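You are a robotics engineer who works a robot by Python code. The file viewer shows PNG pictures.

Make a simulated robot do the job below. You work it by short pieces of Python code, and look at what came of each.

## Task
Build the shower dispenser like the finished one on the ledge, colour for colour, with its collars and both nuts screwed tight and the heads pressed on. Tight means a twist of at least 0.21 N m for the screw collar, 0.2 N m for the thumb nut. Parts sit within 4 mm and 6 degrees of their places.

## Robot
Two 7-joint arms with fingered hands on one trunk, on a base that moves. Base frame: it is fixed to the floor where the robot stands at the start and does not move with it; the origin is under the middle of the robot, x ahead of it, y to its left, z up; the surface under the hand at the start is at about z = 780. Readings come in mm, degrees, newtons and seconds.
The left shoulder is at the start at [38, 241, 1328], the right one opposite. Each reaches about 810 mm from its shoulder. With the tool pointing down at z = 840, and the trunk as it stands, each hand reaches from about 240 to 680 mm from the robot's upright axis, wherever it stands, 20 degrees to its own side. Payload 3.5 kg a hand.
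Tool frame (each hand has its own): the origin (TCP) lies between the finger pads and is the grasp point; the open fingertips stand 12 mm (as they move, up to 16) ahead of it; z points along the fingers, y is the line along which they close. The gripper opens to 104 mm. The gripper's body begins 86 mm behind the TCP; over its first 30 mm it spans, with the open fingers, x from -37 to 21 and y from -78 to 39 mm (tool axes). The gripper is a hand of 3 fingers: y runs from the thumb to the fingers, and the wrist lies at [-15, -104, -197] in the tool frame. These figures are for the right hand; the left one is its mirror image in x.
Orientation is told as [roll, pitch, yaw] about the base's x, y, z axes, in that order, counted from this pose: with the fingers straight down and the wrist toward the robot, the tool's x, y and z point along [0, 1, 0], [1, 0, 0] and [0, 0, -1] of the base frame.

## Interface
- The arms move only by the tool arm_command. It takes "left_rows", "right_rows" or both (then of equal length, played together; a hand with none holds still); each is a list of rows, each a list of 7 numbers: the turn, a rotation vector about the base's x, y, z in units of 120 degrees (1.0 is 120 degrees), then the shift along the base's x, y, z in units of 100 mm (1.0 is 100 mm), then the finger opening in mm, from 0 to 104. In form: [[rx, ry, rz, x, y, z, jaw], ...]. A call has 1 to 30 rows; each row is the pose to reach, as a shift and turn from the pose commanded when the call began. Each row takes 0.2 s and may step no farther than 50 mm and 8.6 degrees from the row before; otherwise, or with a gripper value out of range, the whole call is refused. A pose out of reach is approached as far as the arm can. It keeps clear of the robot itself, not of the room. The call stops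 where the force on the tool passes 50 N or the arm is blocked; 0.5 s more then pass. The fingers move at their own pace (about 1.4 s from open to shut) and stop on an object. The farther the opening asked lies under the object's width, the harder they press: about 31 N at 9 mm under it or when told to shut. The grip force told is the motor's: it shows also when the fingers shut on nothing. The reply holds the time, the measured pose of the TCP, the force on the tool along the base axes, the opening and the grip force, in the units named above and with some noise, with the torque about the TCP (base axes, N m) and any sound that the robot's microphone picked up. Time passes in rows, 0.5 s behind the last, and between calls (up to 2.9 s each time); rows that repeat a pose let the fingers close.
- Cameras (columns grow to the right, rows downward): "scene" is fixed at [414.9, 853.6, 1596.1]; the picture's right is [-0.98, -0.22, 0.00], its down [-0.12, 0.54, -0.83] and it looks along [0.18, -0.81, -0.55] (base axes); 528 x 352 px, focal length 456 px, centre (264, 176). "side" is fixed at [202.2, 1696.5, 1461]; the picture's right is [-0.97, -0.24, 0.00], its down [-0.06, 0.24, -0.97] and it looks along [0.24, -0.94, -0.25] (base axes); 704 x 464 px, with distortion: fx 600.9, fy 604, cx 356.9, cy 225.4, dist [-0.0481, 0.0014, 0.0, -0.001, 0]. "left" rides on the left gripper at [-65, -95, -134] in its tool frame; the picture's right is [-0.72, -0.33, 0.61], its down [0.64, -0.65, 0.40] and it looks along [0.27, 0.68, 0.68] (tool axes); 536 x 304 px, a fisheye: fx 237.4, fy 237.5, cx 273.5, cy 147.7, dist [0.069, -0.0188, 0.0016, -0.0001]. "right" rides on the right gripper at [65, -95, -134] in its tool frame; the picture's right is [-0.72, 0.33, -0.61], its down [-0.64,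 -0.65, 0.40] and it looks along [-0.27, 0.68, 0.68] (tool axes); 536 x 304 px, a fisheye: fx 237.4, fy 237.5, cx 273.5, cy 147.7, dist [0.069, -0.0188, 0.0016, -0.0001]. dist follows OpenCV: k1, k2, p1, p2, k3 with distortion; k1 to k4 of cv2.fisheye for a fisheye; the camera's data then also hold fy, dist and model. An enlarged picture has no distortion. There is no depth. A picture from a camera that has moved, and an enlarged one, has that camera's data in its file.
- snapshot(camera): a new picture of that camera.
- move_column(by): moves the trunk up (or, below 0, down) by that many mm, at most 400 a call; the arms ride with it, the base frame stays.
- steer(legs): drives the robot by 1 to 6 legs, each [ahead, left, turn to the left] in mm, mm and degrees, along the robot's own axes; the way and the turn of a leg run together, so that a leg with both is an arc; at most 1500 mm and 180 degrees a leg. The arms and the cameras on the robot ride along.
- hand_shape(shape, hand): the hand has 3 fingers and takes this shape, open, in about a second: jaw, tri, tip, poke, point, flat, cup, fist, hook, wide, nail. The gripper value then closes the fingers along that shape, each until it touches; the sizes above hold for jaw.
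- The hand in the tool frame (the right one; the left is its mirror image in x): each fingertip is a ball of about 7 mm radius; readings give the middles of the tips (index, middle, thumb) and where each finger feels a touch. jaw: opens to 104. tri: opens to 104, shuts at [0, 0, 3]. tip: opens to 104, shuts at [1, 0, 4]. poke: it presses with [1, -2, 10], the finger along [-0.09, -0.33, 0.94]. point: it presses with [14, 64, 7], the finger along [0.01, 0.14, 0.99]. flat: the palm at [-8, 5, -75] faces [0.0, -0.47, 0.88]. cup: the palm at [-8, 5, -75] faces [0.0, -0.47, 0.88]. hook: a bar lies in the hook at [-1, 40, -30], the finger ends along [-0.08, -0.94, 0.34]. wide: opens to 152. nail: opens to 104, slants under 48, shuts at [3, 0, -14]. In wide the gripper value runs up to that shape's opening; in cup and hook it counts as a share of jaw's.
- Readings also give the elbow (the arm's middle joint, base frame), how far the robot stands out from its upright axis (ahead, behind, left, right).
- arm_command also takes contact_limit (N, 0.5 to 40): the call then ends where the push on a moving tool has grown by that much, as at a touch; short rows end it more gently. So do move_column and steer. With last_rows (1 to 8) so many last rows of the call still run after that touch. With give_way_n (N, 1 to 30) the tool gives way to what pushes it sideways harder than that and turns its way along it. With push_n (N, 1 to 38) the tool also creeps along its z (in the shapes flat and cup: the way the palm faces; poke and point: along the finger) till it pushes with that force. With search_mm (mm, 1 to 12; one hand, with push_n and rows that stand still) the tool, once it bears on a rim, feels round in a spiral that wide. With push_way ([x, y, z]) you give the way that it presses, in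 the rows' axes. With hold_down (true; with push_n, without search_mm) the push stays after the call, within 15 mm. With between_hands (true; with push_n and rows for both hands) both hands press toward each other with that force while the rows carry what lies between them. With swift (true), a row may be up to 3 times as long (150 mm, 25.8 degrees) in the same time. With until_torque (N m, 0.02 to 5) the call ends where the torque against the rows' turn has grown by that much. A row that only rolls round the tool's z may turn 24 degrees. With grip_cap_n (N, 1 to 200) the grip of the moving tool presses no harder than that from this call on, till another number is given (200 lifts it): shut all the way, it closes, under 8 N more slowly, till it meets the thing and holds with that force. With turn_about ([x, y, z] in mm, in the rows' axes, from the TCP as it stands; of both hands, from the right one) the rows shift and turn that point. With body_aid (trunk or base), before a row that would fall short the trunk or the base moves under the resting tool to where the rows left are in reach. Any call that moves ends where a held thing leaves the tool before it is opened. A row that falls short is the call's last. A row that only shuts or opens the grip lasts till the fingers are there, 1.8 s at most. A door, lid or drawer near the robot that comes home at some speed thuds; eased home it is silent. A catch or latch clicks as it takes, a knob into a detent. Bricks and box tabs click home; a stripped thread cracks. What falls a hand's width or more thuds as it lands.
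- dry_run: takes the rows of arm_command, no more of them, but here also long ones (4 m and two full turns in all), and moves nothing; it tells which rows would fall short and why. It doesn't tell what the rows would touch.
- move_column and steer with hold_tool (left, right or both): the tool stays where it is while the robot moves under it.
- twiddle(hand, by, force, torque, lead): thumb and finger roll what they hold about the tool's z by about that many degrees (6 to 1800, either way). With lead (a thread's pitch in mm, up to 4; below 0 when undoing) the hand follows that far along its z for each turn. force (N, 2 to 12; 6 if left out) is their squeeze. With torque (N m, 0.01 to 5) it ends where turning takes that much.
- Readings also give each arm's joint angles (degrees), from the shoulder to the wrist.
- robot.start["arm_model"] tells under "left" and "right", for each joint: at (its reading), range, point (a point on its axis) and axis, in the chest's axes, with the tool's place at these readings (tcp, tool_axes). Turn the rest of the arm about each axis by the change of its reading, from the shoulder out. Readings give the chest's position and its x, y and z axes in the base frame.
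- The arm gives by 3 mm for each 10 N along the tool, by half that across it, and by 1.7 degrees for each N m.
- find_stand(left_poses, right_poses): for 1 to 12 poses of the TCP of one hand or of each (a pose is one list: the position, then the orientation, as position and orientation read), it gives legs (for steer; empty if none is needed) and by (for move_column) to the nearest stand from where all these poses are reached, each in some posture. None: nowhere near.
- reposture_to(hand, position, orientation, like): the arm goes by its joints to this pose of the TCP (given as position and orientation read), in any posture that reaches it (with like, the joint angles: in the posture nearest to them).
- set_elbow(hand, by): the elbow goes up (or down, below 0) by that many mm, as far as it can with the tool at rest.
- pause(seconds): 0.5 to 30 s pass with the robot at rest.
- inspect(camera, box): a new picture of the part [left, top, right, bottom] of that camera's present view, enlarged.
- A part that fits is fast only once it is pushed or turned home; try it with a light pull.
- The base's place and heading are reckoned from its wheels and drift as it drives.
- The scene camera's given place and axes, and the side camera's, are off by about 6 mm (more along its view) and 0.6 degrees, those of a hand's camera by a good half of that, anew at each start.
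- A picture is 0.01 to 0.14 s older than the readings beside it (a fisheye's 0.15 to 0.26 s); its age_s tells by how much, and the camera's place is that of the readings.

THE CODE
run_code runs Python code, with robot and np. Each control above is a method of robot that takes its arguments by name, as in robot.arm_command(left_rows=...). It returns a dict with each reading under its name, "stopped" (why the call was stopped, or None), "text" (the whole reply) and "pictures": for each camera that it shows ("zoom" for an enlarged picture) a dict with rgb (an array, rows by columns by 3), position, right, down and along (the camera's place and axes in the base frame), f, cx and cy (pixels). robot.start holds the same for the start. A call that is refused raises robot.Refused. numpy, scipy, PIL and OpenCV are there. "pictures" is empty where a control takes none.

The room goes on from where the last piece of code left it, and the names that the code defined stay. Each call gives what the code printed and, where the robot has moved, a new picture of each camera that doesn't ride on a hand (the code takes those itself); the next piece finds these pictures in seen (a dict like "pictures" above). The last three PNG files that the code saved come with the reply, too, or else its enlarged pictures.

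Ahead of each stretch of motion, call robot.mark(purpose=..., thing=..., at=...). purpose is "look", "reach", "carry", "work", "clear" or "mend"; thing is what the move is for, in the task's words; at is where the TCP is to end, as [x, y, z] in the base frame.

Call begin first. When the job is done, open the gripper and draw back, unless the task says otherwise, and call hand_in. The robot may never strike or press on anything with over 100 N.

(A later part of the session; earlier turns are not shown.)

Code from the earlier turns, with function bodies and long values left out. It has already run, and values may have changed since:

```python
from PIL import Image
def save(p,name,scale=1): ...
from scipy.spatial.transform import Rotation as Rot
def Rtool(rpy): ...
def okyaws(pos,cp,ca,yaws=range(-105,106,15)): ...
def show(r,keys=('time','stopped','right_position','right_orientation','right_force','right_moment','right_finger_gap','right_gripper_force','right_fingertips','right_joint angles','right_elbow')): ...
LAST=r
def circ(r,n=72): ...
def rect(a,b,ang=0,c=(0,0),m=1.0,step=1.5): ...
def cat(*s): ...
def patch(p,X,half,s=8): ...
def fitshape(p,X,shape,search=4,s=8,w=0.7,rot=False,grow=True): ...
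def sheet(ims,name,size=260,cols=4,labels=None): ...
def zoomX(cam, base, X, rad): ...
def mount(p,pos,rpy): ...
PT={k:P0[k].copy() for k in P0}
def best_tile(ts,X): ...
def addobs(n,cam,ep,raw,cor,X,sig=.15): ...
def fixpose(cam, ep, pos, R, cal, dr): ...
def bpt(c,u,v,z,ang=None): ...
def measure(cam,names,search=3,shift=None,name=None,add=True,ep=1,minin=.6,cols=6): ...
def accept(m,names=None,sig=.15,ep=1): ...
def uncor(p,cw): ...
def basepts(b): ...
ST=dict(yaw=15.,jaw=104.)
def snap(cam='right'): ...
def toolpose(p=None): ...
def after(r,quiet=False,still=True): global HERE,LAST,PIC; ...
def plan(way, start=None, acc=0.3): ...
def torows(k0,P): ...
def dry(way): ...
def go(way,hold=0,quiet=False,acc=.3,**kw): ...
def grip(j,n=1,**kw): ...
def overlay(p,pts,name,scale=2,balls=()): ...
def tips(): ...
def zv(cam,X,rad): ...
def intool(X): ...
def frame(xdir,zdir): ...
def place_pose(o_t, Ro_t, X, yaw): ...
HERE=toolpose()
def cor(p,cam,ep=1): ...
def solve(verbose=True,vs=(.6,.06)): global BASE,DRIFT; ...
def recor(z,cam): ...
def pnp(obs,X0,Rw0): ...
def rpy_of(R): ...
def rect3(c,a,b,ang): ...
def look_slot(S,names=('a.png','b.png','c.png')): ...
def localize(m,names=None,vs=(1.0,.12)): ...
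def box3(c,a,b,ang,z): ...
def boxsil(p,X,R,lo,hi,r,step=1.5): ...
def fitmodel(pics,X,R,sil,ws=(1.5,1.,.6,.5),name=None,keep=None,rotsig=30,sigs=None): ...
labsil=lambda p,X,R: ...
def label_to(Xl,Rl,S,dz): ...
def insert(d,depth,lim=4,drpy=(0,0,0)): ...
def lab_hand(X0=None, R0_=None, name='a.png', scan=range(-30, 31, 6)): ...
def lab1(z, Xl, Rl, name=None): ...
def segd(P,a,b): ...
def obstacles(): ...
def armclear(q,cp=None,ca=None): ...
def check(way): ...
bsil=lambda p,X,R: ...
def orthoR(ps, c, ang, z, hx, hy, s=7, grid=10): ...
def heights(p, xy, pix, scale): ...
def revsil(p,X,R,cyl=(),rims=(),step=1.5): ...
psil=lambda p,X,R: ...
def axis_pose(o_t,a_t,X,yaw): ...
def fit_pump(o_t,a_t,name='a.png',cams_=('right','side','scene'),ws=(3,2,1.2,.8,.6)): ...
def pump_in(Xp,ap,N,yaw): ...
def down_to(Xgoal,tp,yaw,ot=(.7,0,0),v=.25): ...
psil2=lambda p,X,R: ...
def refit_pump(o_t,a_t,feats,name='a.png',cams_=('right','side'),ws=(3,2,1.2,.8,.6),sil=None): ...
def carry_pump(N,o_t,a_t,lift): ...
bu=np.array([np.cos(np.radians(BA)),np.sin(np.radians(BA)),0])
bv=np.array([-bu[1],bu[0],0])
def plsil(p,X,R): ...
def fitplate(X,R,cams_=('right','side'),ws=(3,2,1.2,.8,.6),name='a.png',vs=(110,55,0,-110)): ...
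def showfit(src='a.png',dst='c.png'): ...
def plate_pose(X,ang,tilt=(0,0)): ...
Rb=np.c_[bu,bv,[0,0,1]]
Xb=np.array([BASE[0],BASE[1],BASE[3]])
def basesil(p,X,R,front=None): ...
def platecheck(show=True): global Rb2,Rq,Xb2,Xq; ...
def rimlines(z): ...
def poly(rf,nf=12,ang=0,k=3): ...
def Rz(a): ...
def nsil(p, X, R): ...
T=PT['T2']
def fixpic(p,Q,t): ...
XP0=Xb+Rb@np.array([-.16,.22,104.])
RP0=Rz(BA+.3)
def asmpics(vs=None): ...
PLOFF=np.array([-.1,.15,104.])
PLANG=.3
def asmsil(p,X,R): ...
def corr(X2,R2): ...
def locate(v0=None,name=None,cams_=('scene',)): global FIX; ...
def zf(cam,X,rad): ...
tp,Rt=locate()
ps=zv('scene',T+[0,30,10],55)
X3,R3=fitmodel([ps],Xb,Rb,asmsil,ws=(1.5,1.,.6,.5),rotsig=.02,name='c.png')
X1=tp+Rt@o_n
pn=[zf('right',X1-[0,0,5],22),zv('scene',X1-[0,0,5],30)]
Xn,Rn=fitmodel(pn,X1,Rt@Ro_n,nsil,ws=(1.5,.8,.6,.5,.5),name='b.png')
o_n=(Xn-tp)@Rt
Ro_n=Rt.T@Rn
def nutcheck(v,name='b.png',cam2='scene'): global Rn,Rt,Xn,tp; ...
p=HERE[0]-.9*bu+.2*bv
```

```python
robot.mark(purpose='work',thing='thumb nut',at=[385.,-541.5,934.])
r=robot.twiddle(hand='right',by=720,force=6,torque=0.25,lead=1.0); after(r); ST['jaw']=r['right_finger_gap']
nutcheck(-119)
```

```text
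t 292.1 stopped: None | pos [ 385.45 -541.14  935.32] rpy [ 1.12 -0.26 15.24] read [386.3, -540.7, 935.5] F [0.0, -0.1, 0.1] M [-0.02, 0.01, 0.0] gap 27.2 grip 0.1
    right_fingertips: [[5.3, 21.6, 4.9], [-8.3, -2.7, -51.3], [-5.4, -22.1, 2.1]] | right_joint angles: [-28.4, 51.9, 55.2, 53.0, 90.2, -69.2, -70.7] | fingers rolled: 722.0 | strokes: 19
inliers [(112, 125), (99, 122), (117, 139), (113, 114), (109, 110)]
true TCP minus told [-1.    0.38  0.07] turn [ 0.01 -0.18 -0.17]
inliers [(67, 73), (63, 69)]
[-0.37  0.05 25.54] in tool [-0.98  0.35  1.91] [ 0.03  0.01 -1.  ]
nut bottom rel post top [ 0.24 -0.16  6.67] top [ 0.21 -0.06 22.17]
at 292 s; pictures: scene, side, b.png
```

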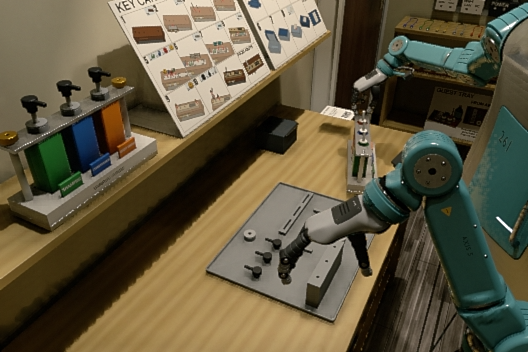

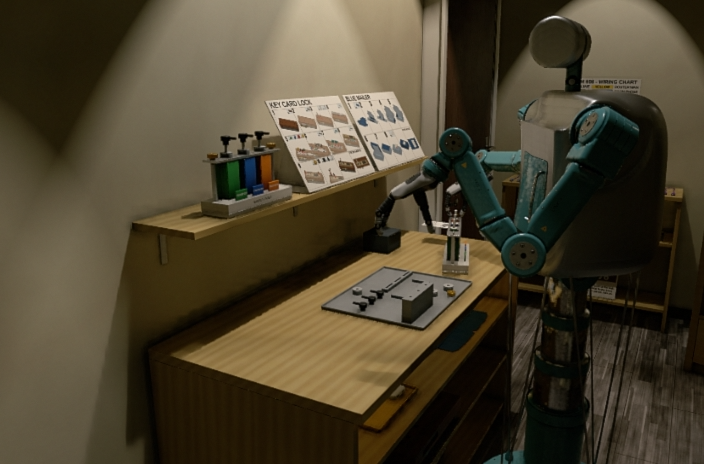

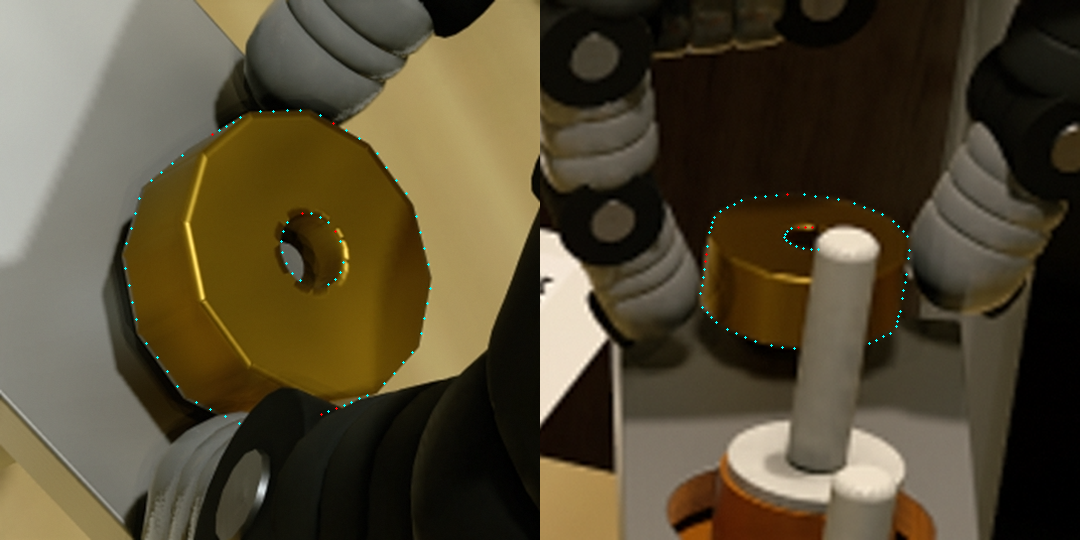

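```python
d=Rt@np.array([-.8,.2,.3])
r=robot.arm_command(right_rows=[[0,0,0,*(d/100),30.5]],grip_cap_n=200); ST['jaw']=30.5
r=robot.twiddle(hand='right',by=540,force=10,torque=0.28,lead=1.25); after(r); ST['jaw']=r['right_finger_gap']
print(r['text'])
nutcheck(-119)
```

```text
t 328.7 stopped: None | pos [ 386.46 -539.48  933.1 ] rpy [ 1.13 -0.25 15.13] read [386.0, -541.8, 932.4] F [0.2, -0.2, 0.7] M [-0.01, 0.02, -0.01] gap 28.6 grip 0.0
    right_mean force: [0.04, 0.02, 0.06] | right_fingertips: [[6.4, 19.6, 3.7], [-8.6, -3.3, -49.5], [-6.6, -21.6, 3.4]] | right_joint angles: [-27.9, 52.1, 54.8, 52.0, 90.2, -69.1, -71.3] | fingers rolled: 541.0 | strokes: 17
time: 328.7
left_position: [423.3, 372.2, 1106.5]
left_orientation: [0.1, -0.5, 14.9]
left_force: [0.6, -0.5, 0.3]
left_mean force: [-0.1, 0.05, -0.05]
left_moment: [-0.01, 0.01, 0.0]
left_finger_gap: 103.7
left_gripper_force: 0.0
left_shape: jaw
left_fingertips: [[-5.8, 58.4, 2.9], [10.2, 58.5, 4.0], [0.6, -59.1, 2.1]]
left_joint angles: [31.8, 6.2, -21.2, 125.7, 2.9, -115.4, 23.2]
left_elbow: [158.8, 421.4, 1080.5]
right_position: [386.0, -541.8, 932.4]
right_orientation: [1.2, -0.3, 15.2]
right_force: [0.2, -0.2, 0.7]
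right_mean force: [0.04, 0.02, 0.06]
right_moment: [-0.01, 0.02, -0.01]
right_finger_gap: 28.6
right_gripper_force: 0.0
right_shape: tip
right_fingertips: [[6.4, 19.6, 3.7], [-8.6, -3.3, -49.5], [-6.6, -21.6, 3.4]]
right_joint angles: [-27.9, 52.1, 54.8, 52.0, 90.2, -69.1, -71.3]
right_elbow: [122.3, -369.5, 1180.1]
trunk travel left (down, up): [-426.0, 328.0]
robot x, y, heading: [28.7, 117.6, 14.9]
stands out: [525.0, 240.0, 325.0, 793.0]
chest position: [42.8, 121.6, 1331.2]
chest axes: [[0.965, 0.2578, -0.0489], [-0.2581, 0.9661, 0.0], [0.0473, 0.0126, 0.9988]]
fingers rolled: 541.0
strokes: 17
inliers [(113, 127), (121, 130), (127, 146), (116, 117), (112, 114)]
true TCP minus told [-1.01 -2.13  0.25] turn [-0.09 -0.52  0.39]
inliers [(66, 69), (63, 65)]
[-0.09 -0.31  7.82] in tool [ 0.55 -1.15  0.87] [ 0.02  0.01 -1.  ]
nut bottom rel post top [-0.54  0.18  5.69] top [-0.63  0.2  21.19]
at 329 s; pictures: scene, side, b.png
```

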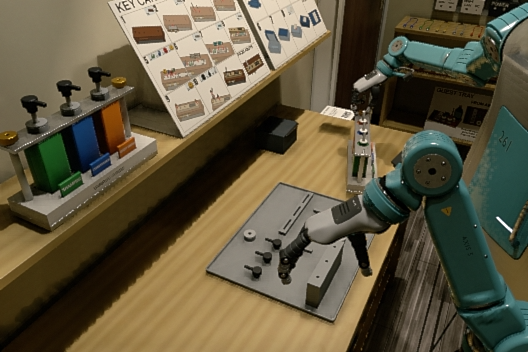

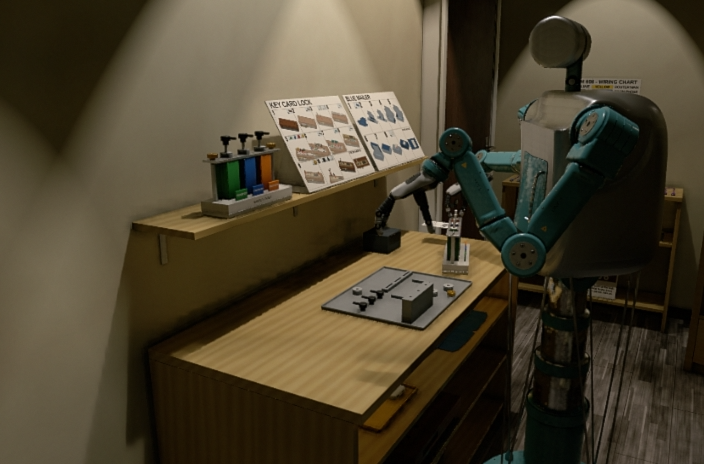

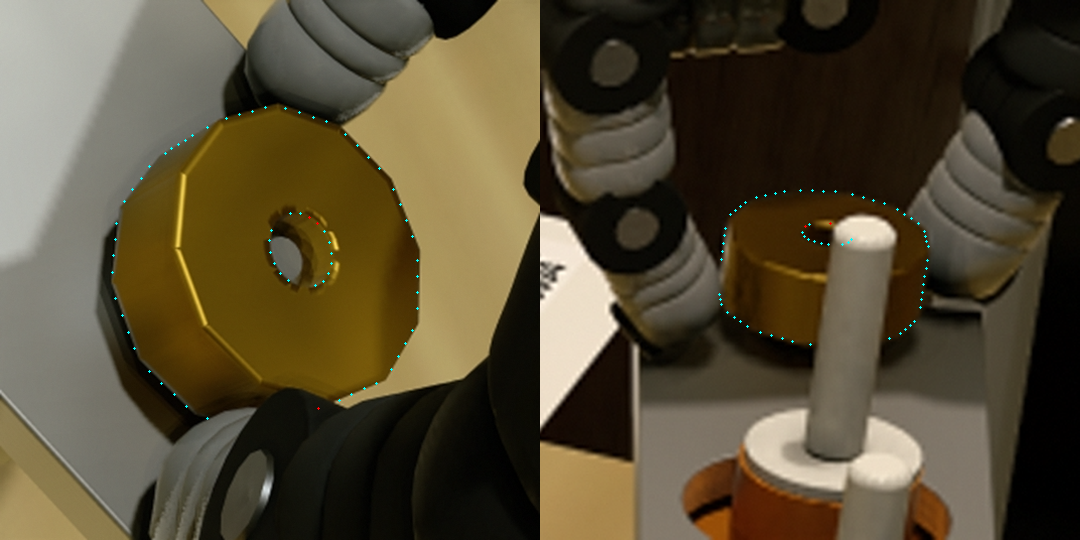

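```python
def wrist(deg,step,tq,ax,**kw):
    n=int(min(30,np.ceil(abs(deg)/step))); rows=[[0,0,-deg*(i+1)/n/120,0,0,0,ST['jaw']] for i in range(n)]
    y0=HERE[1][2]; r=robot.arm_command(right_rows=rows,until_torque=tq,turn_about=[float(x) for x in ax],**kw); after(r); print('turned',y0-HERE[1][2]); return r
def basepose(cam='side'):
    ps=zv(cam,Xb+[0,0,60],95); return fitmodel([ps],Xb,Rb,asmsil,ws=(2,1.5,1.,.6,.5),rotsig=1.)
d=np.array([0,0,1.3])
r=robot.arm_command(right_rows=[[0,0,0,*(d/100),28.6]]+[[0,0,0,*(d/100),0]]*3,grip_cap_n=18); ST['jaw']=0.; after(r)
nutcheck(-119); a0=Rot.from_matrix(Rn).as_euler('xyz',degrees=True)[2]
r=wrist(40,1.4,.27,Xn-tp); print(r['text'].split('chest axes')[1])
Ro_n=Rt.T@Rn; nutcheck(-119)
```

```text
t 330.6 stopped: None | pos [ 386.39 -539.69  933.17] rpy [ 1.14 -0.25 15.07] read [385.8, -541.9, 932.4] F [-1.1, -1.3, 0.5] M [0.02, 0.01, -0.06] gap 19.9 grip 17.9
    right_mean force: [-0.89, -1.13, -0.2] | right_fingertips: [[0.8, 16.2, 3.3], [-9.5, -3.8, -56.5], [0.2, -18.8, 2.2]] | right_touch: [[1.0, 11.6, 3.8], -, [0.2, -15.3, 2.8]] | right_joint angles: [-27.9, 52.1, 54.8, 52.1, 90.2, -69.1, -71.2] | right joints allow a turn about the tool's z of: [180.0, -20.0]
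inliers [(109, 118), (122, 132), (127, 146), (114, 116), (110, 111)]
true TCP minus told [-1.06 -2.13  0.21] turn [-0.09 -0.52  0.39]
inliers [(59, 65), (54, 58)]
[-0.09  0.01  7.85] in tool [ 0.69 -0.96  0.94] [ 0.02  0.01 -1.  ]
nut bottom rel post top [-0.6   0.15  5.65] top [-0.6   0.17 21.15]
t 337.9 stopped: None | pos [ 384.76 -546.05  934.09] rpy [  0.74  -0.42 -24.54] read [384.2, -544.8, 932.9] F [-3.1, -6.8, 0.7] M [-0.05, -0.03, 0.12] gap 19.4 grip 17.9
    right_fingertips: [[0.8, 16.2, 3.3], [-9.5, -2.4, -59.2], [1.9, -18.2, 2.6]] | right_touch: [[0.9, 12.3, 4.0], -, [2.7, -14.7, 2.6]] | right_joint angles: [-36.1, 40.2, 57.2, 79.8, 60.6, -51.9, -11.4] | right joints allow a turn about the tool's z of: [150.0, -60.0]
turned 39.60333642786444
: [[0.9651, 0.2575, -0.0486], [-0.2578, 0.9662, 0.0005], [0.0471, 0.0121, 0.9988]]
inliers [(67, 77), (139, 176), (191, 222), (67, 95), (100, 134)]
true TCP minus told [-1.86  1.22  0.6 ] turn [-0.33 -0.75  0.9 ]
inliers [(28, 38), (27, 33)]
[  7.09   5.7  -42.6 ] in tool [1.35 0.52 1.51] [-0.14  0.07 -0.99]
nut bottom rel post top [-0.69  0.21  6.61] top [-1.01 -2.21 21.92]
at 338 s; pictures: scene, side, b.png
```

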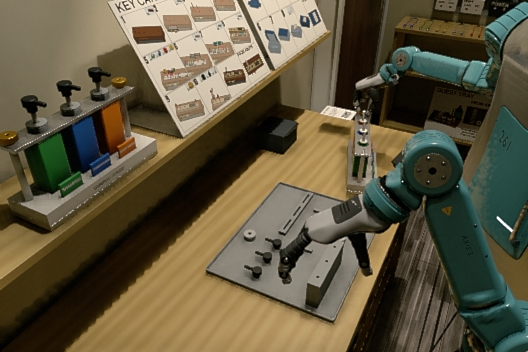

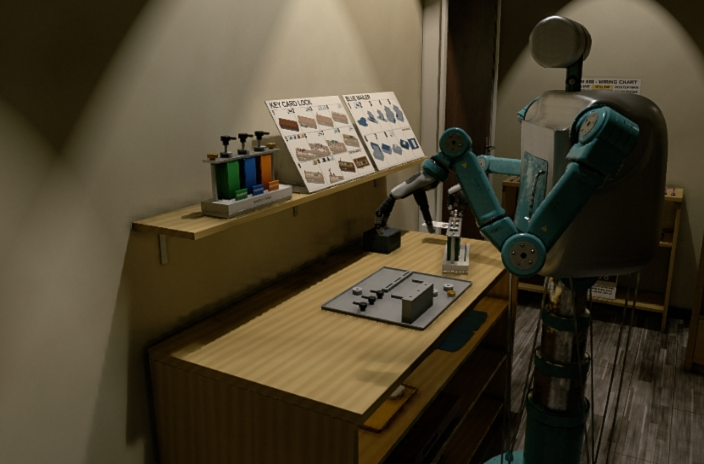

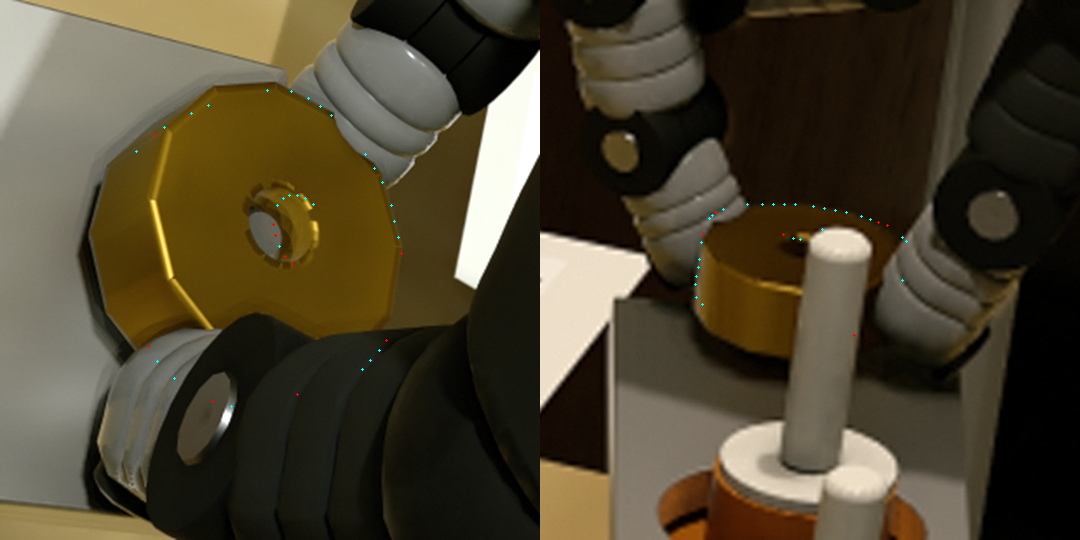

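```python
def basefix(name=None):
    ps=[zv('side',Xb+[0,60,70],70),zv('scene',Xb+[0,0,100],110)]
    X,R=fitmodel(ps,Xb,Rb,asmsil,ws=(3,2,1.5,1.,.6,.5),rotsig=.5,name=name); print('base moved',(X-Xb)@Rb,Rot.from_matrix(R@Rb.T).as_rotvec(degrees=True)); return X,R
basefix('a.png')
def locate(name=None):
    global FIX
    X2,R2=Xb,Rb; ps=asmpics()
    for ws in ((4,3,2),(2.5,1.5,1.,.6,.5)): X2,R2=fitmodel(ps,X2,R2,asmsil,ws=ws,rotsig=.02,name=name)
    FIX={'right':corr(X2,R2)}
    Q,t=FIX['right']; tp=Q@HERE[0]+t; print('true TCP minus told',tp-HERE[0],'turn',Rot.from_matrix(Q).as_rotvec(degrees=True))
    return tp,Q@HERE[2]
tp,Rt=locate()
def nutangle(v,name='b.png'):
    X=Xb+Rb@np.array([0,v,98+21.3]); z=zf('right',X,22); best=[]
    for a in (0,10,20):
        f=fitshape(z,X,poly(13,12,a),search=2.5,rot=True,grow=False,w=.8); best.append((f['inl'],(a+f['ang'])%30,f))
    b=max(best,key=lambda x:x[0]); Image.fromarray(b[2]['vis']).resize((500,500)).save(name); print('nut angle in the base frame',round(b[1],1),b[0],(b[2]['X']-X)@Rb,'axis in tool',(X-tp)@Rt); return b[1]
nutangle(-119)
```

```text
inliers [(236, 271), (188, 225)]
base moved [-2.21  0.21 -0.19] [-0.07  1.54 -0.58]
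inliers [(45, 110), (109, 188), (124, 224), (56, 110), (59, 121)]
inliers [(64, 78), (139, 174), (195, 220), (68, 96), (100, 134)]
true TCP minus told [-1.84  1.19  0.67] turn [-0.32 -0.76  0.93]
nut angle in the base frame 18.8 0.6666666666666666 [-0.14 -0.64  0.  ] axis in tool [3.79 0.37 2.23]
at 338 s; pictures: a.png, b.png
```

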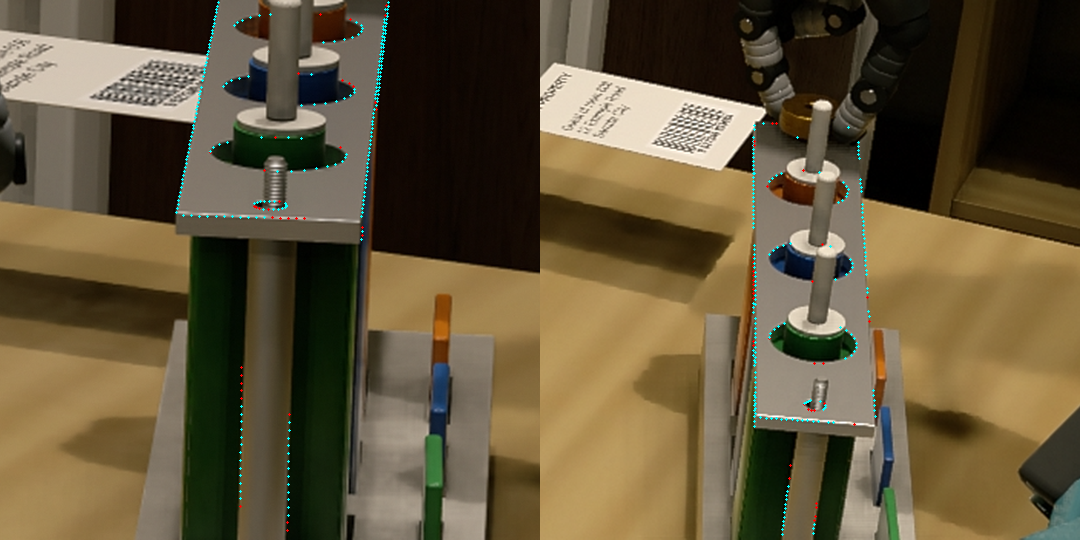

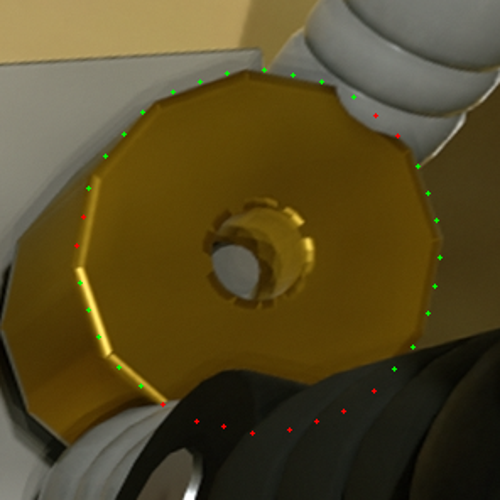

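```python
d=Rt@np.array([3.0,.8,-.3])
r=robot.arm_command(right_rows=[[0,0,0,0,0,0,31],[0,0,0,*(d/100),31]],grip_cap_n=200); ST['jaw']=31.; after(r)
PLANG=-.3; PLOFF=np.array([.3,.15,104.])
pics=asmpics(); Xq,Rq=fitmodel(pics[:3],XP0,RP0,plsil,ws=(4,3,2,1.2,.8,.6),rotsig=.3); Xb2,Rb2=fitmodel(pics,Xb,Rb,basesil,ws=(3,2,1.2,.8,.6),rotsig=.03)
print(Xb2-Xb,Rot.from_matrix(Rb2@Rb.T).as_rotvec(degrees=True),Xq-XP0,Rot.from_matrix(Rq).as_euler('xyz',degrees=True))
tp,Rt=locate(); nutangle(-119)
```

```text
t 341.0 stopped: None | pos [ 387.38 -538.69  932.3 ] rpy [  0.99   0.01 -24.91] read [389.5, -539.1, 933.0] F [0.1, 0.4, -0.5] M [0.02, 0.02, 0.0] gap 29.9 grip 0.0
    right_fingertips: [[0.3, 22.0, 4.4], [-7.8, -4.2, -51.5], [-0.2, -23.7, 3.1]] | right_joint angles: [-35.7, 40.1, 56.6, 80.7, 59.4, -52.3, -9.3] | right joints allow a turn about the tool's z of: [150.0, -60.0]
inliers [(49, 59), (110, 116), (125, 126)]
inliers [(14, 20), (60, 67), (74, 78), (53, 58), (58, 73)]
[ 0.94  0.5  -6.65] [ 0.   -0.   -0.53] [ 1.65  0.95 -0.46] [0.22 2.13 2.78]
inliers [(43, 114), (132, 193), (118, 230), (63, 117), (52, 123)]
inliers [(64, 72), (154, 180), (186, 213), (86, 102), (90, 125)]
true TCP minus told [-0.92 -0.97  1.22] turn [ 0.   -0.74  0.31]
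nut angle in the base frame 26.5 0.4722222222222222 [-0.93 -0.31  0.  ] axis in tool [-2.4  -0.7   0.87]
at 341 s; pictures: scene, side, b.png
```

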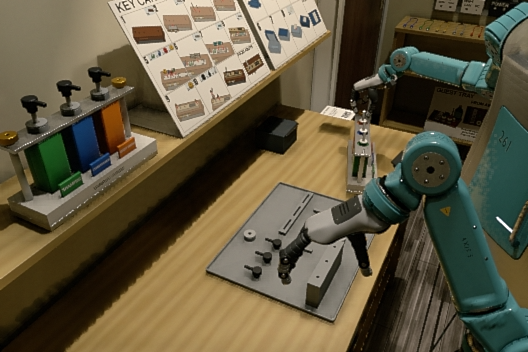

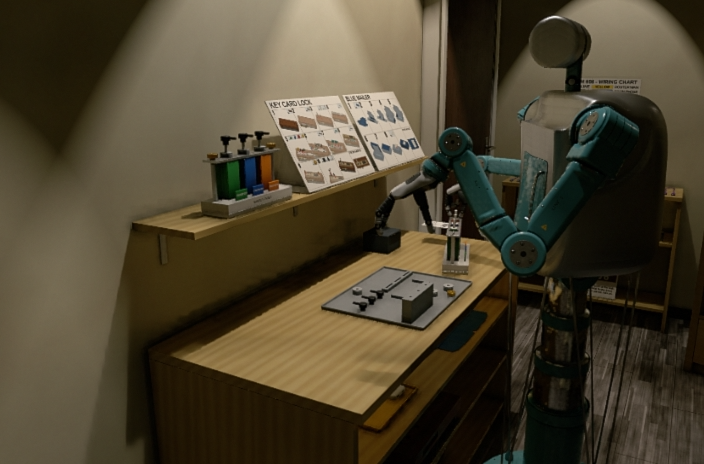

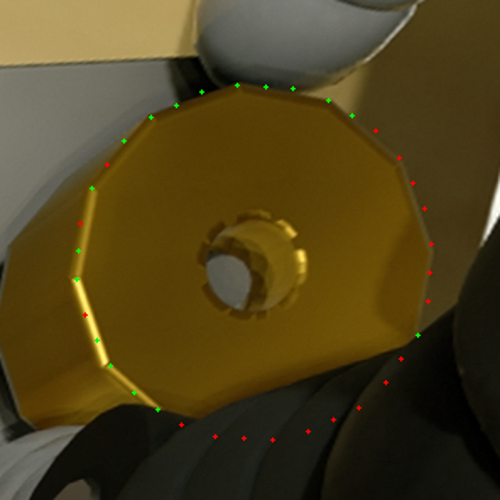

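```python
tp,Rt=locate('a.png'); showfit()
```

```text
inliers [(44, 112), (132, 194), (121, 232), (65, 116), (53, 124)]
inliers [(65, 74), (155, 181), (186, 212), (86, 101), (91, 122)]
true TCP minus told [-0.91 -0.98  1.22] turn [ 0.   -0.73  0.31]
at 341 s; pictures: c.png
```

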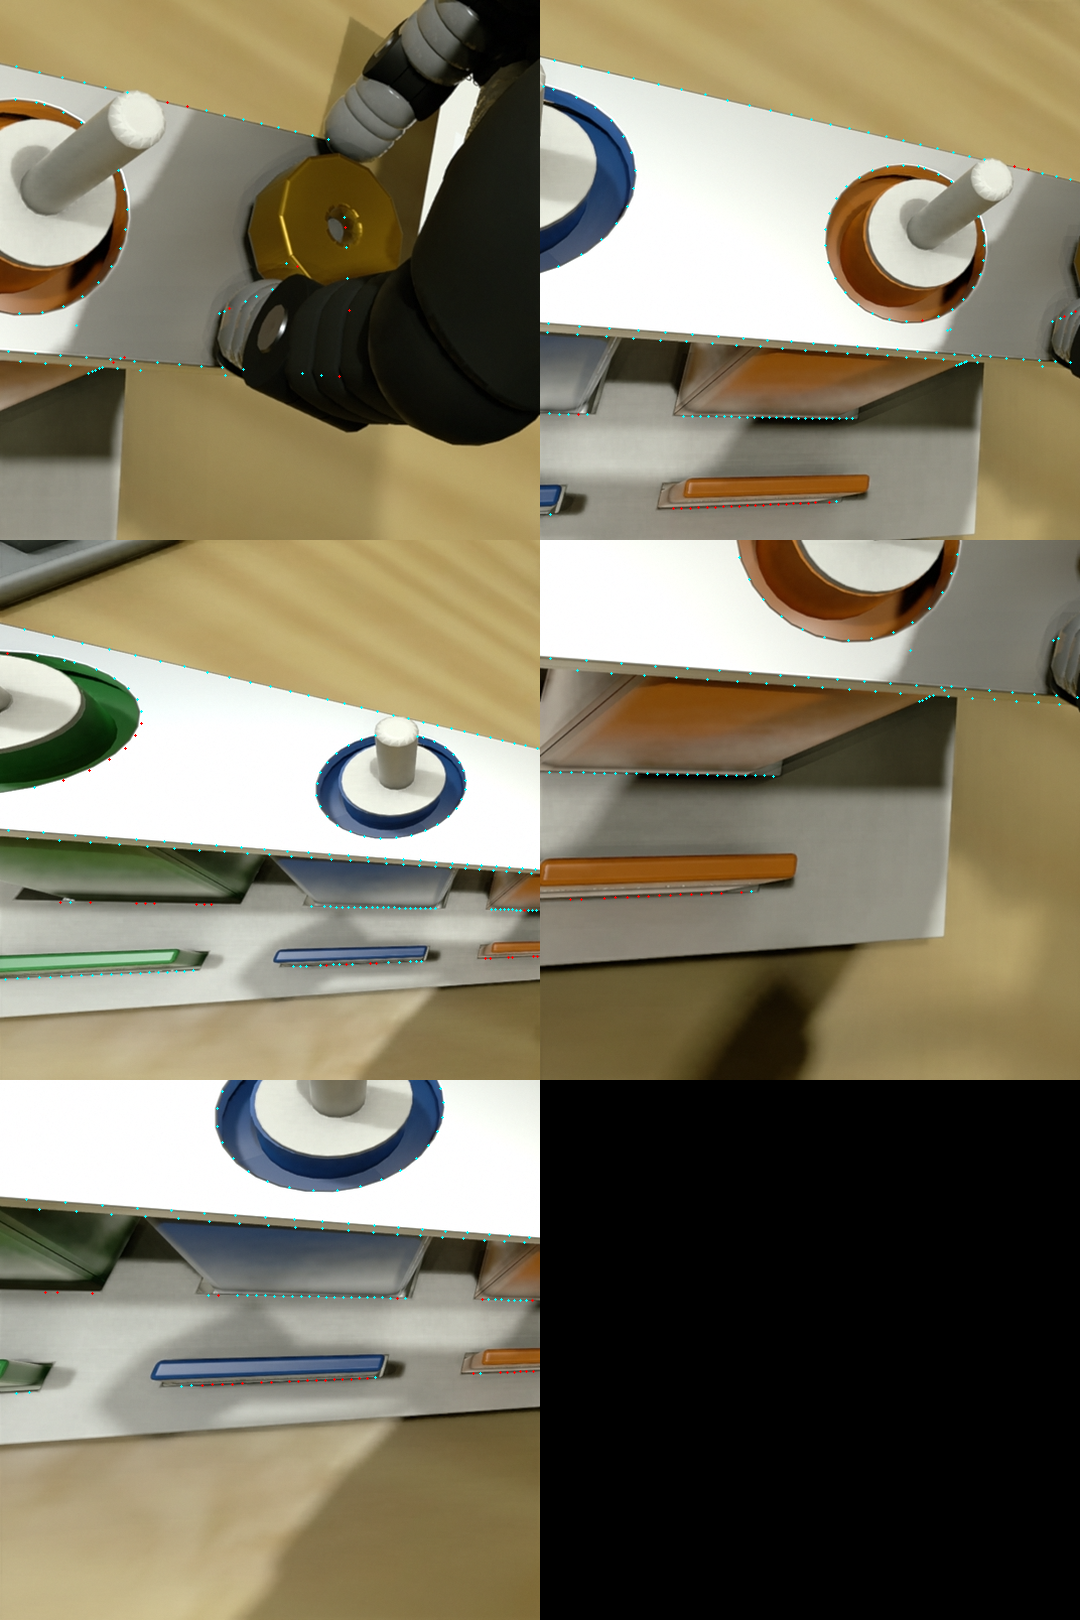

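```python
ps=[zv('side',PT['T1']+[0,0,5],36),zv('scene',Xb+[0,0,100],110)]
save(ps[0],'b.png',1.5)
Xq,Rq=fitmodel(ps,XP0,RP0,plsil,ws=(3,2,1.5,1.,.6,.5),rotsig=5,name='a.png'); print((Xq-Xb)@Rb,Rot.from_matrix(Rb.T@Rq).as_euler('xyz',degrees=True))
for v in (119,-119): print('hole bottom in base frame',(Xq+Rq@[0,v,-6]-Xb)@Rb-[0,v,98])
```

```text
inliers [(218, 260), (181, 209)]
[  0.43   0.77 103.88] [-0.    0.13 -0.32]
hole bottom in base frame [ 1.09  0.76 -0.13]
hole bottom in base frame [-0.25  0.77 -0.12]
at 341 s; pictures: b.png, a.png
```

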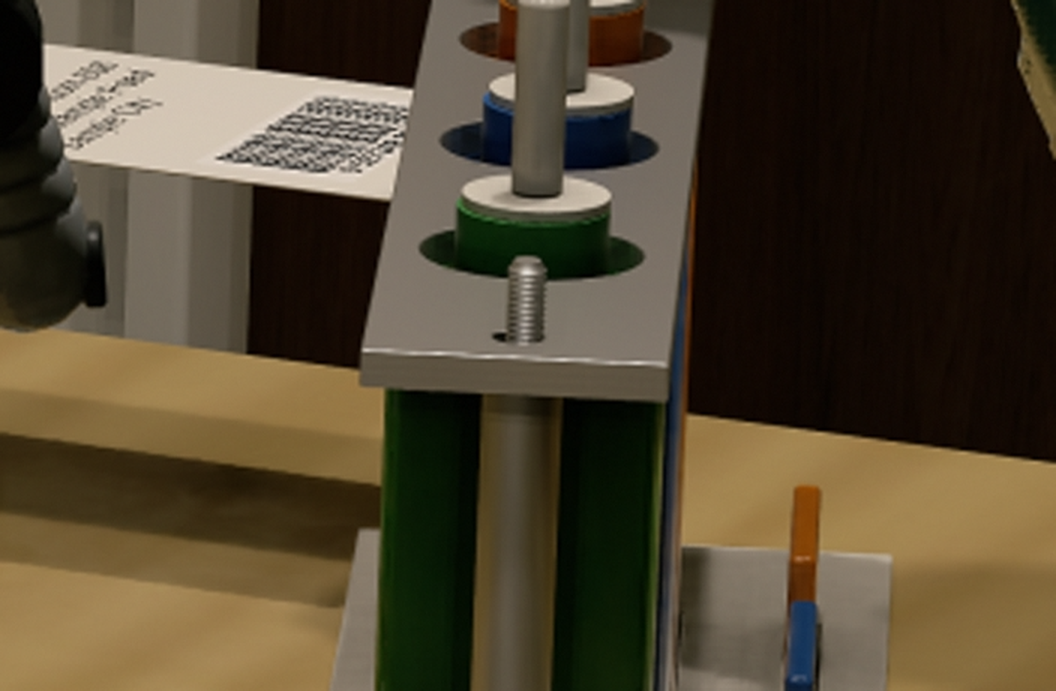

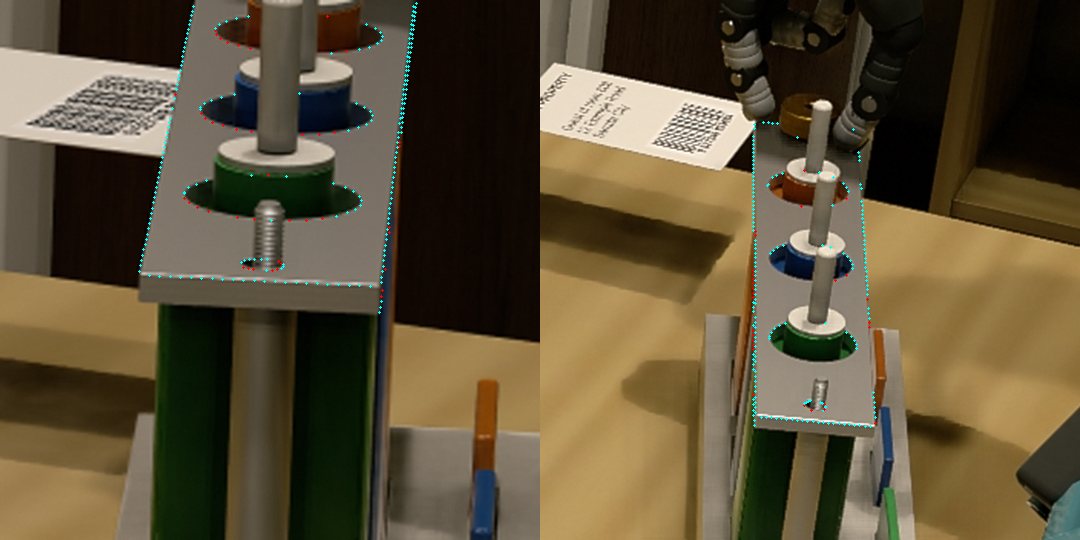

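```python
PLOFF=np.array([.42,.45,104.]); PLANG=-.32
d=Rt@np.array([-2.3,-.2,-.6])
r=robot.arm_command(right_rows=[[0,0,0,*(d/100),31]]); after(r,quiet=True)
tp,Rt=locate(); nutangle(-119,'a.png')
r=robot.twiddle(hand='right',by=360,force=12,torque=0.28,lead=1.0); after(r); ST['jaw']=r['right_finger_gap']
tp,Rt=locate(); nutangle(-119)
```

```text
inliers [(52, 110), (120, 190), (123, 225), (54, 113), (52, 127)]
inliers [(74, 83), (153, 180), (195, 205), (85, 107), (102, 125)]
true TCP minus told [-0.73  2.01  0.16] turn [ 0.01 -0.58 -0.09]
nut angle in the base frame 25.1 0.5277777777777778 [-0.67 -0.18  0.  ] axis in tool [-1.39 -0.58  2.6 ]
t 374.1 stopped: None | pos [ 386.93 -541.15  933.5 ] rpy [  0.93  -0.31 -24.83] read [386.7, -541.5, 933.5] F [-0.1, -0.1, -0.9] M [-0.06, 0.01, 0.01] gap 27.7 grip 0.0
    right_mean force: [-0.43, 2.02, 0.2] | right_fingertips: [[7.3, 19.5, 3.7], [-8.5, -3.7, -51.9], [-7.1, -22.2, 2.5]] | right_joint angles: [-35.8, 40.2, 56.9, 80.3, 60.0, -52.1, -10.2] | fingers rolled: 363.0 | strokes: 15
inliers [(35, 106), (119, 183), (124, 223), (58, 113), (65, 128)]
inliers [(69, 73), (158, 177), (188, 203), (89, 105), (102, 125)]
true TCP minus told [-1.45  0.15  1.05] turn [ 0.01 -0.46 -0.02]
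nut angle in the base frame 15.3 0.6388888888888888 [-0.76  0.01  0.  ] axis in tool [-0.8  -0.39  1.94]
at 374 s; pictures: scene, side, a.png, b.png
```

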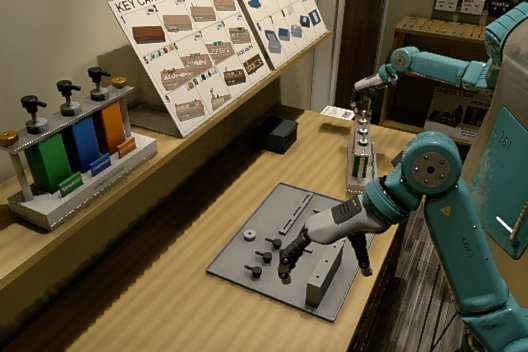

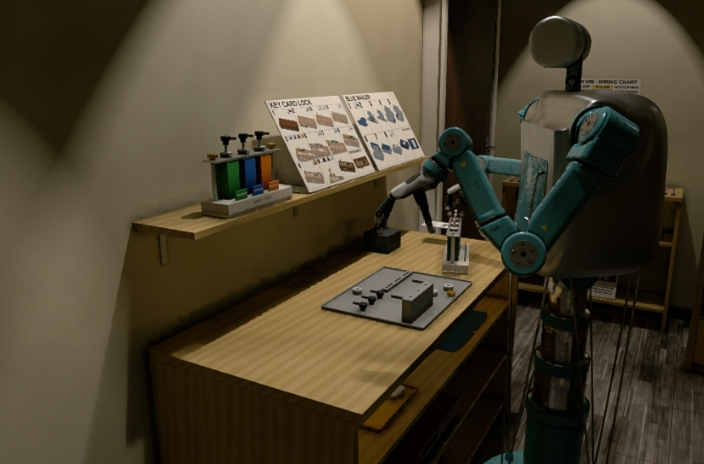

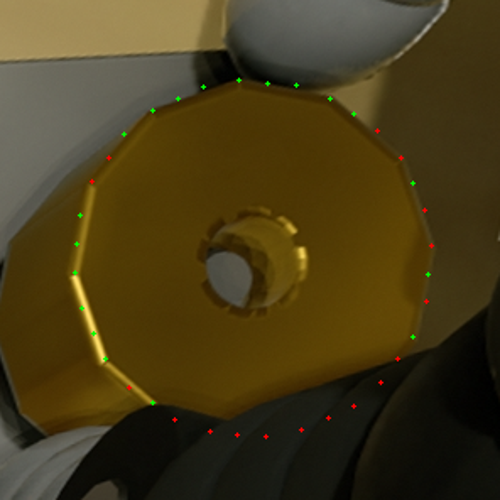

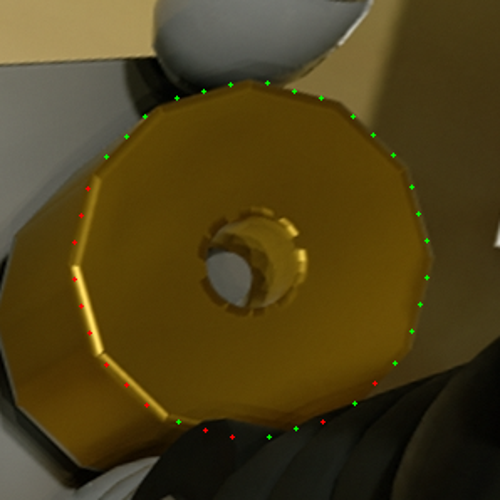

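```python
d=Rt@np.array([-.6,.2,0])
r=robot.arm_command(right_rows=[[0,0,0,*(d/100),0]]*4,grip_cap_n=200); ST['jaw']=0.; after(r)
r=wrist(24,.8,.30,[0,0,0])
tp,Rt=locate(); nutangle(-119)
```

```text
t 375.9 stopped: None | pos [ 386.66 -542.19  933.55] rpy [  0.91  -0.15 -24.71] read [384.9, -540.8, 933.5] F [-2.3, 2.3, 0.7] M [-0.02, 0.02, 0.06] gap 15.0 grip 30.6
    right_mean force: [-1.41, 2.54, -0.32] | right_fingertips: [[0.8, 16.3, 4.3], [-8.0, -3.0, -56.1], [-2.1, -18.7, 3.5]] | right_touch: [[0.1, 11.9, 4.0], -, [-1.3, -14.6, 3.1]] | right_joint angles: [-35.9, 40.1, 56.9, 80.2, 60.2, -52.2, -10.4] | right joints allow a turn about the tool's z of: [150.0, -60.0]
t 384.3 stopped: None | pos [ 382.36 -546.11  932.3 ] rpy [  0.54  -0.29 -48.21] read [381.9, -543.1, 932.4] F [-8.3, -3.0, 0.2] M [0.0, 0.02, 0.28] gap 15.0 grip 31.1
    right_fingertips: [[0.1, 15.0, 3.6], [-8.6, -3.5, -57.5], [-0.9, -18.1, 3.0]] | right_touch: [[-0.5, 12.3, 3.8], -, [0.9, -13.6, 2.5]] | right_joint angles: [-30.0, 35.3, 56.0, 88.4, 33.4, -59.5, 22.4] | right joints allow a turn about the tool's z of: [120.0, -80.0]
turned 23.502717265794963
inliers [(39, 92), (90, 128), (122, 180), (36, 61), (39, 56)]
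inliers [(45, 56), (94, 101), (135, 145), (43, 47), (42, 48)]
true TCP minus told [-0.13  2.13  0.94] turn [ 1.06 -0.    0.19]
nut angle in the base frame 9.0 0.5555555555555556 [-0.45  0.35  0.  ] axis in tool [ 3.56 -0.08  0.72]
at 384 s; pictures: scene, side, b.png
```

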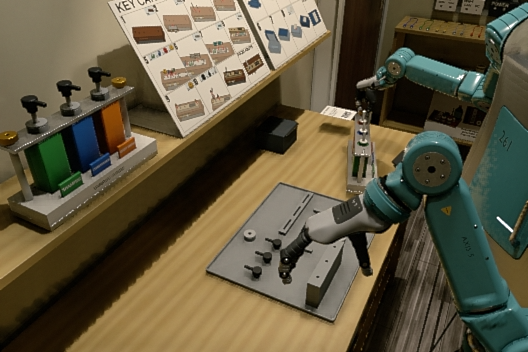

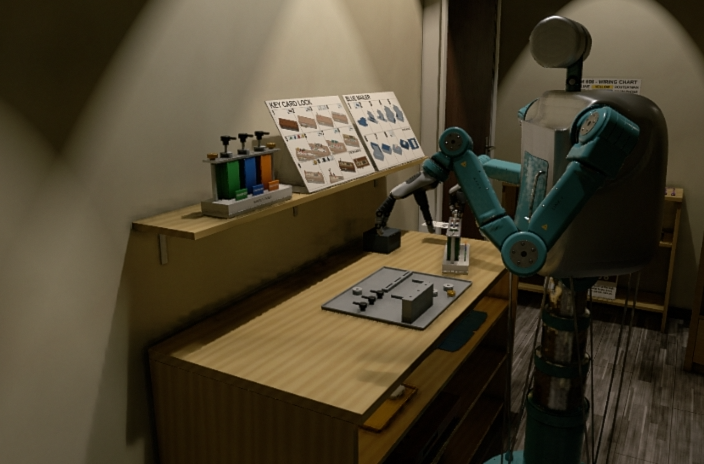

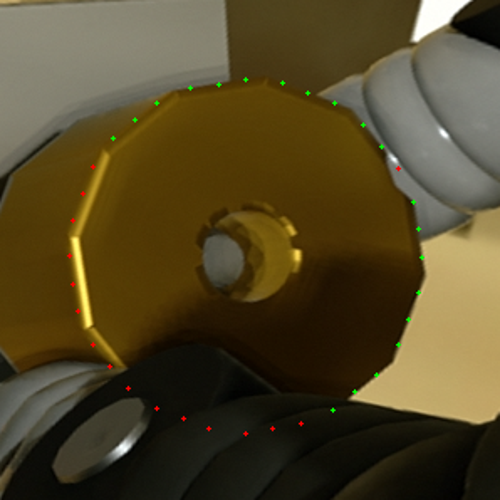

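```python
robot.mark(purpose='clear',thing='thumb nut',at=[385,-541,985])
grip(36,1)
n=PT['n1']
way=[dict(d=[0,0,55],rpy=[0,0,-42],v=.5,r=15),dict(p=[385,-330,992],yaw=10,r=60),dict(p=[n[0]+5,n[1]-30,930],yaw=45,r=60),dict(p=[n[0],n[1],822],yaw=50,v=.6)]
if check(way):
    robot.mark(purpose='reach',thing='thumb nut',at=[float(n[0]),float(n[1]),799.])
    go(way,hold=2)
    m=measure('right',['n1','cC','cB'],search=3,name='b.png'); tp,Rt=localize(m)
    z=zv('right',n,22); best=[fitshape(z,n,poly(13,12,a),search=2,rot=True,grow=False,w=.8) for a in (0,10,20)]
    print([(round(f['inl'],2),round((a+f['ang'])%30,1),f['X']-n) for a,f in zip((0,10,20),best)])
    save(PIC,'a.png',2)
```

```text
t 386.2 stopped: None | pos [ 384.56 -544.18  932.92] rpy [  0.64  -0.25 -48.17] read [383.4, -543.5, 932.0] F [-0.6, 0.6, -0.4] M [-0.02, 0.01, -0.01] gap 34.7 grip 0.0
    right_mean force: [-4.03, -0.43, 0.64] | right_fingertips: [[0.1, 24.9, 4.2], [-8.6, -3.2, -47.4], [-0.5, -25.7, 3.2]] | right_joint angles: [-29.9, 35.3, 55.9, 88.3, 33.4, -59.4, 22.5] | right joints allow a turn about the tool's z of: [120.0, -80.0]
19 rows; arm clearance 131, lowest elbow 1090; every row is in reach
t 390.8 stopped: None | pos [352.97 -69.58 822.66] rpy [ 0.34  0.05 49.32] read [353.2, -67.3, 823.5] F [-0.3, -0.7, 1.0] M [0.03, 0.0, -0.04] gap 34.4 grip 0.1
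    right_mean force: [-0.26, -0.31, -0.11] | right_fingertips: [[0.1, 24.9, 4.2], [-8.6, -3.2, -47.4], [-0.5, -25.7, 3.2]] | right_joint angles: [-28.4, 28.0, -0.9, 115.4, 41.4, -47.9, -29.9] | right joints allow a turn about the tool's z of: [40.0, -250.0]
right n1 0.62 g0.28 a0.0 [-0.35 -0.63  0.  ]
right cC 0.81 g-0.12 a0.0 [-0.21 -0.42  0.  ]
right cB 0.30 g-0.28 a-0.0 [-0.56 -0.77  0.  ]
true TCP minus told [0.13 0.41 0.07] turn [ 0.01 -0.01  0.01] res 0.0058393059557531055
[(np.float64(0.67), np.float64(4.8), array([-0.13, -0.32,  0.  ])), (np.float64(0.69), np.float64(4.9), array([-0.14, -0.34,  0.  ])), (np.float64(0.44), np.float64(22.2), array([-0.08, -0.39,  0.  ]))]
at 391 s; pictures: scene, side, b.png, a.png
```

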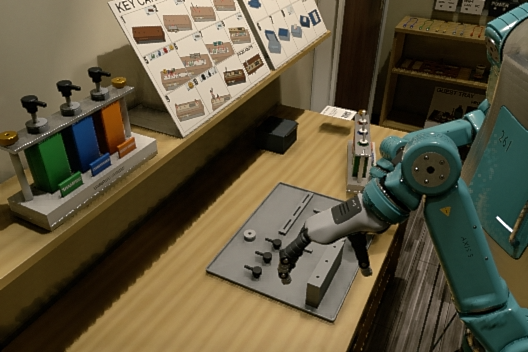

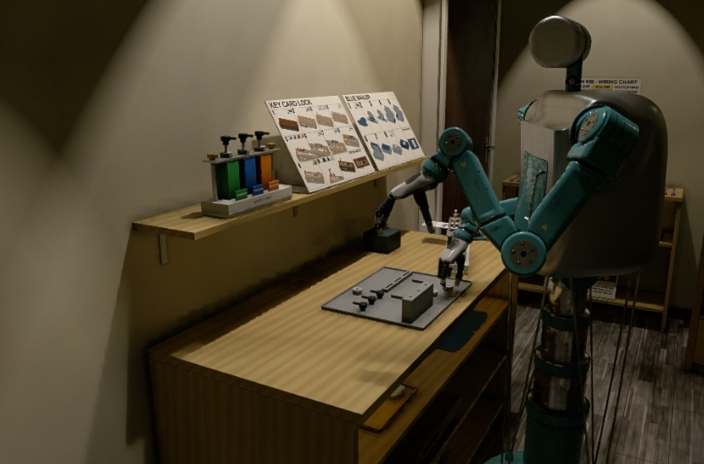

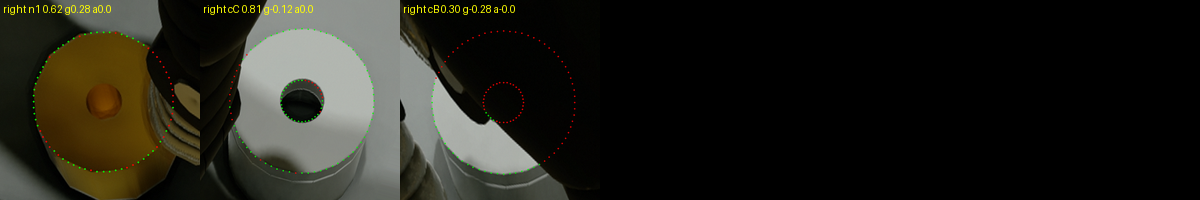

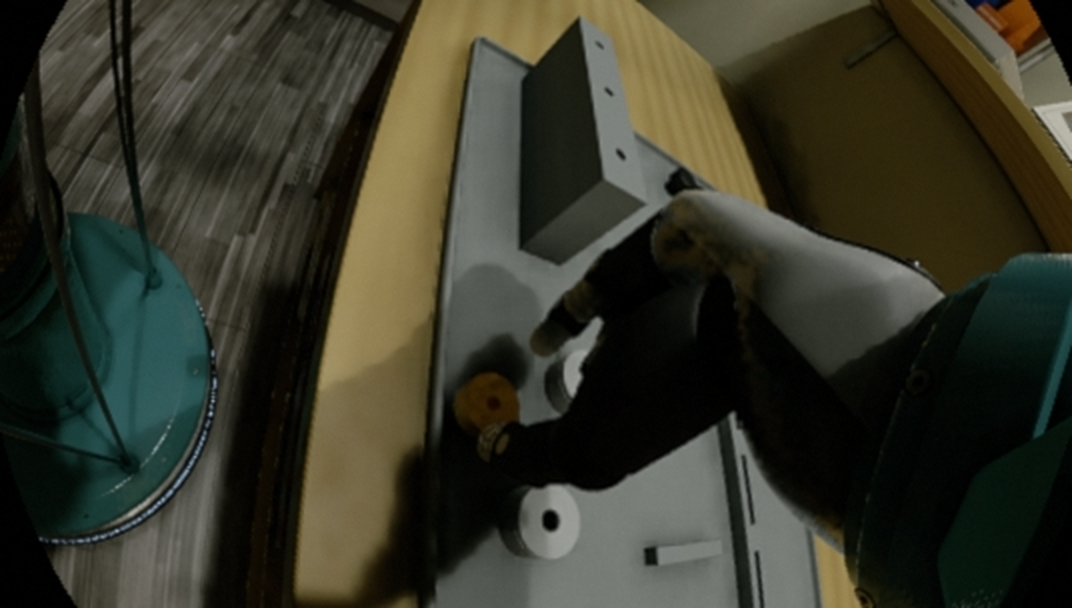

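```python
goal=np.array([n[0],n[1],799.6])-Rtool([0,0,65])@np.array([.3,-.6,0]); p=HERE[0]+(goal-tp)
go([dict(p=p+[0,0,13],yaw=65,v=.6,r=4),dict(p=p,v=.12)],hold=1,quiet=True)
m=measure('right',['n1','cC'],search=3); tp,Rt=localize(m,['cC'])
f=fitshape(zv('right',n,22),n,poly(13,12,5),search=2,rot=True,grow=False,w=.8); print(f['inl'],'nut in tool',(f['X']-tp)@Rt,LAST['right_force'],LAST.get('right_touch'))
save(zv('right',n,35),'a.png',1.2)
```

```text
right n1 0.76 g0.11 a-0.0 [-3.08  0.2   0.  ]
right cC 0.61 g-0.46 a0.0 [-3.18  1.6   0.  ]
true TCP minus told [ 2.13 -1.65  1.25] turn [-0.03 -0.04 -0.03] res 0.02061145525800612
0.8333333333333334 nut in tool [ 1.31 -2.55  3.16] [0.3, 0.4, -0.1] None
at 393 s; pictures: scene, side, a.png
```

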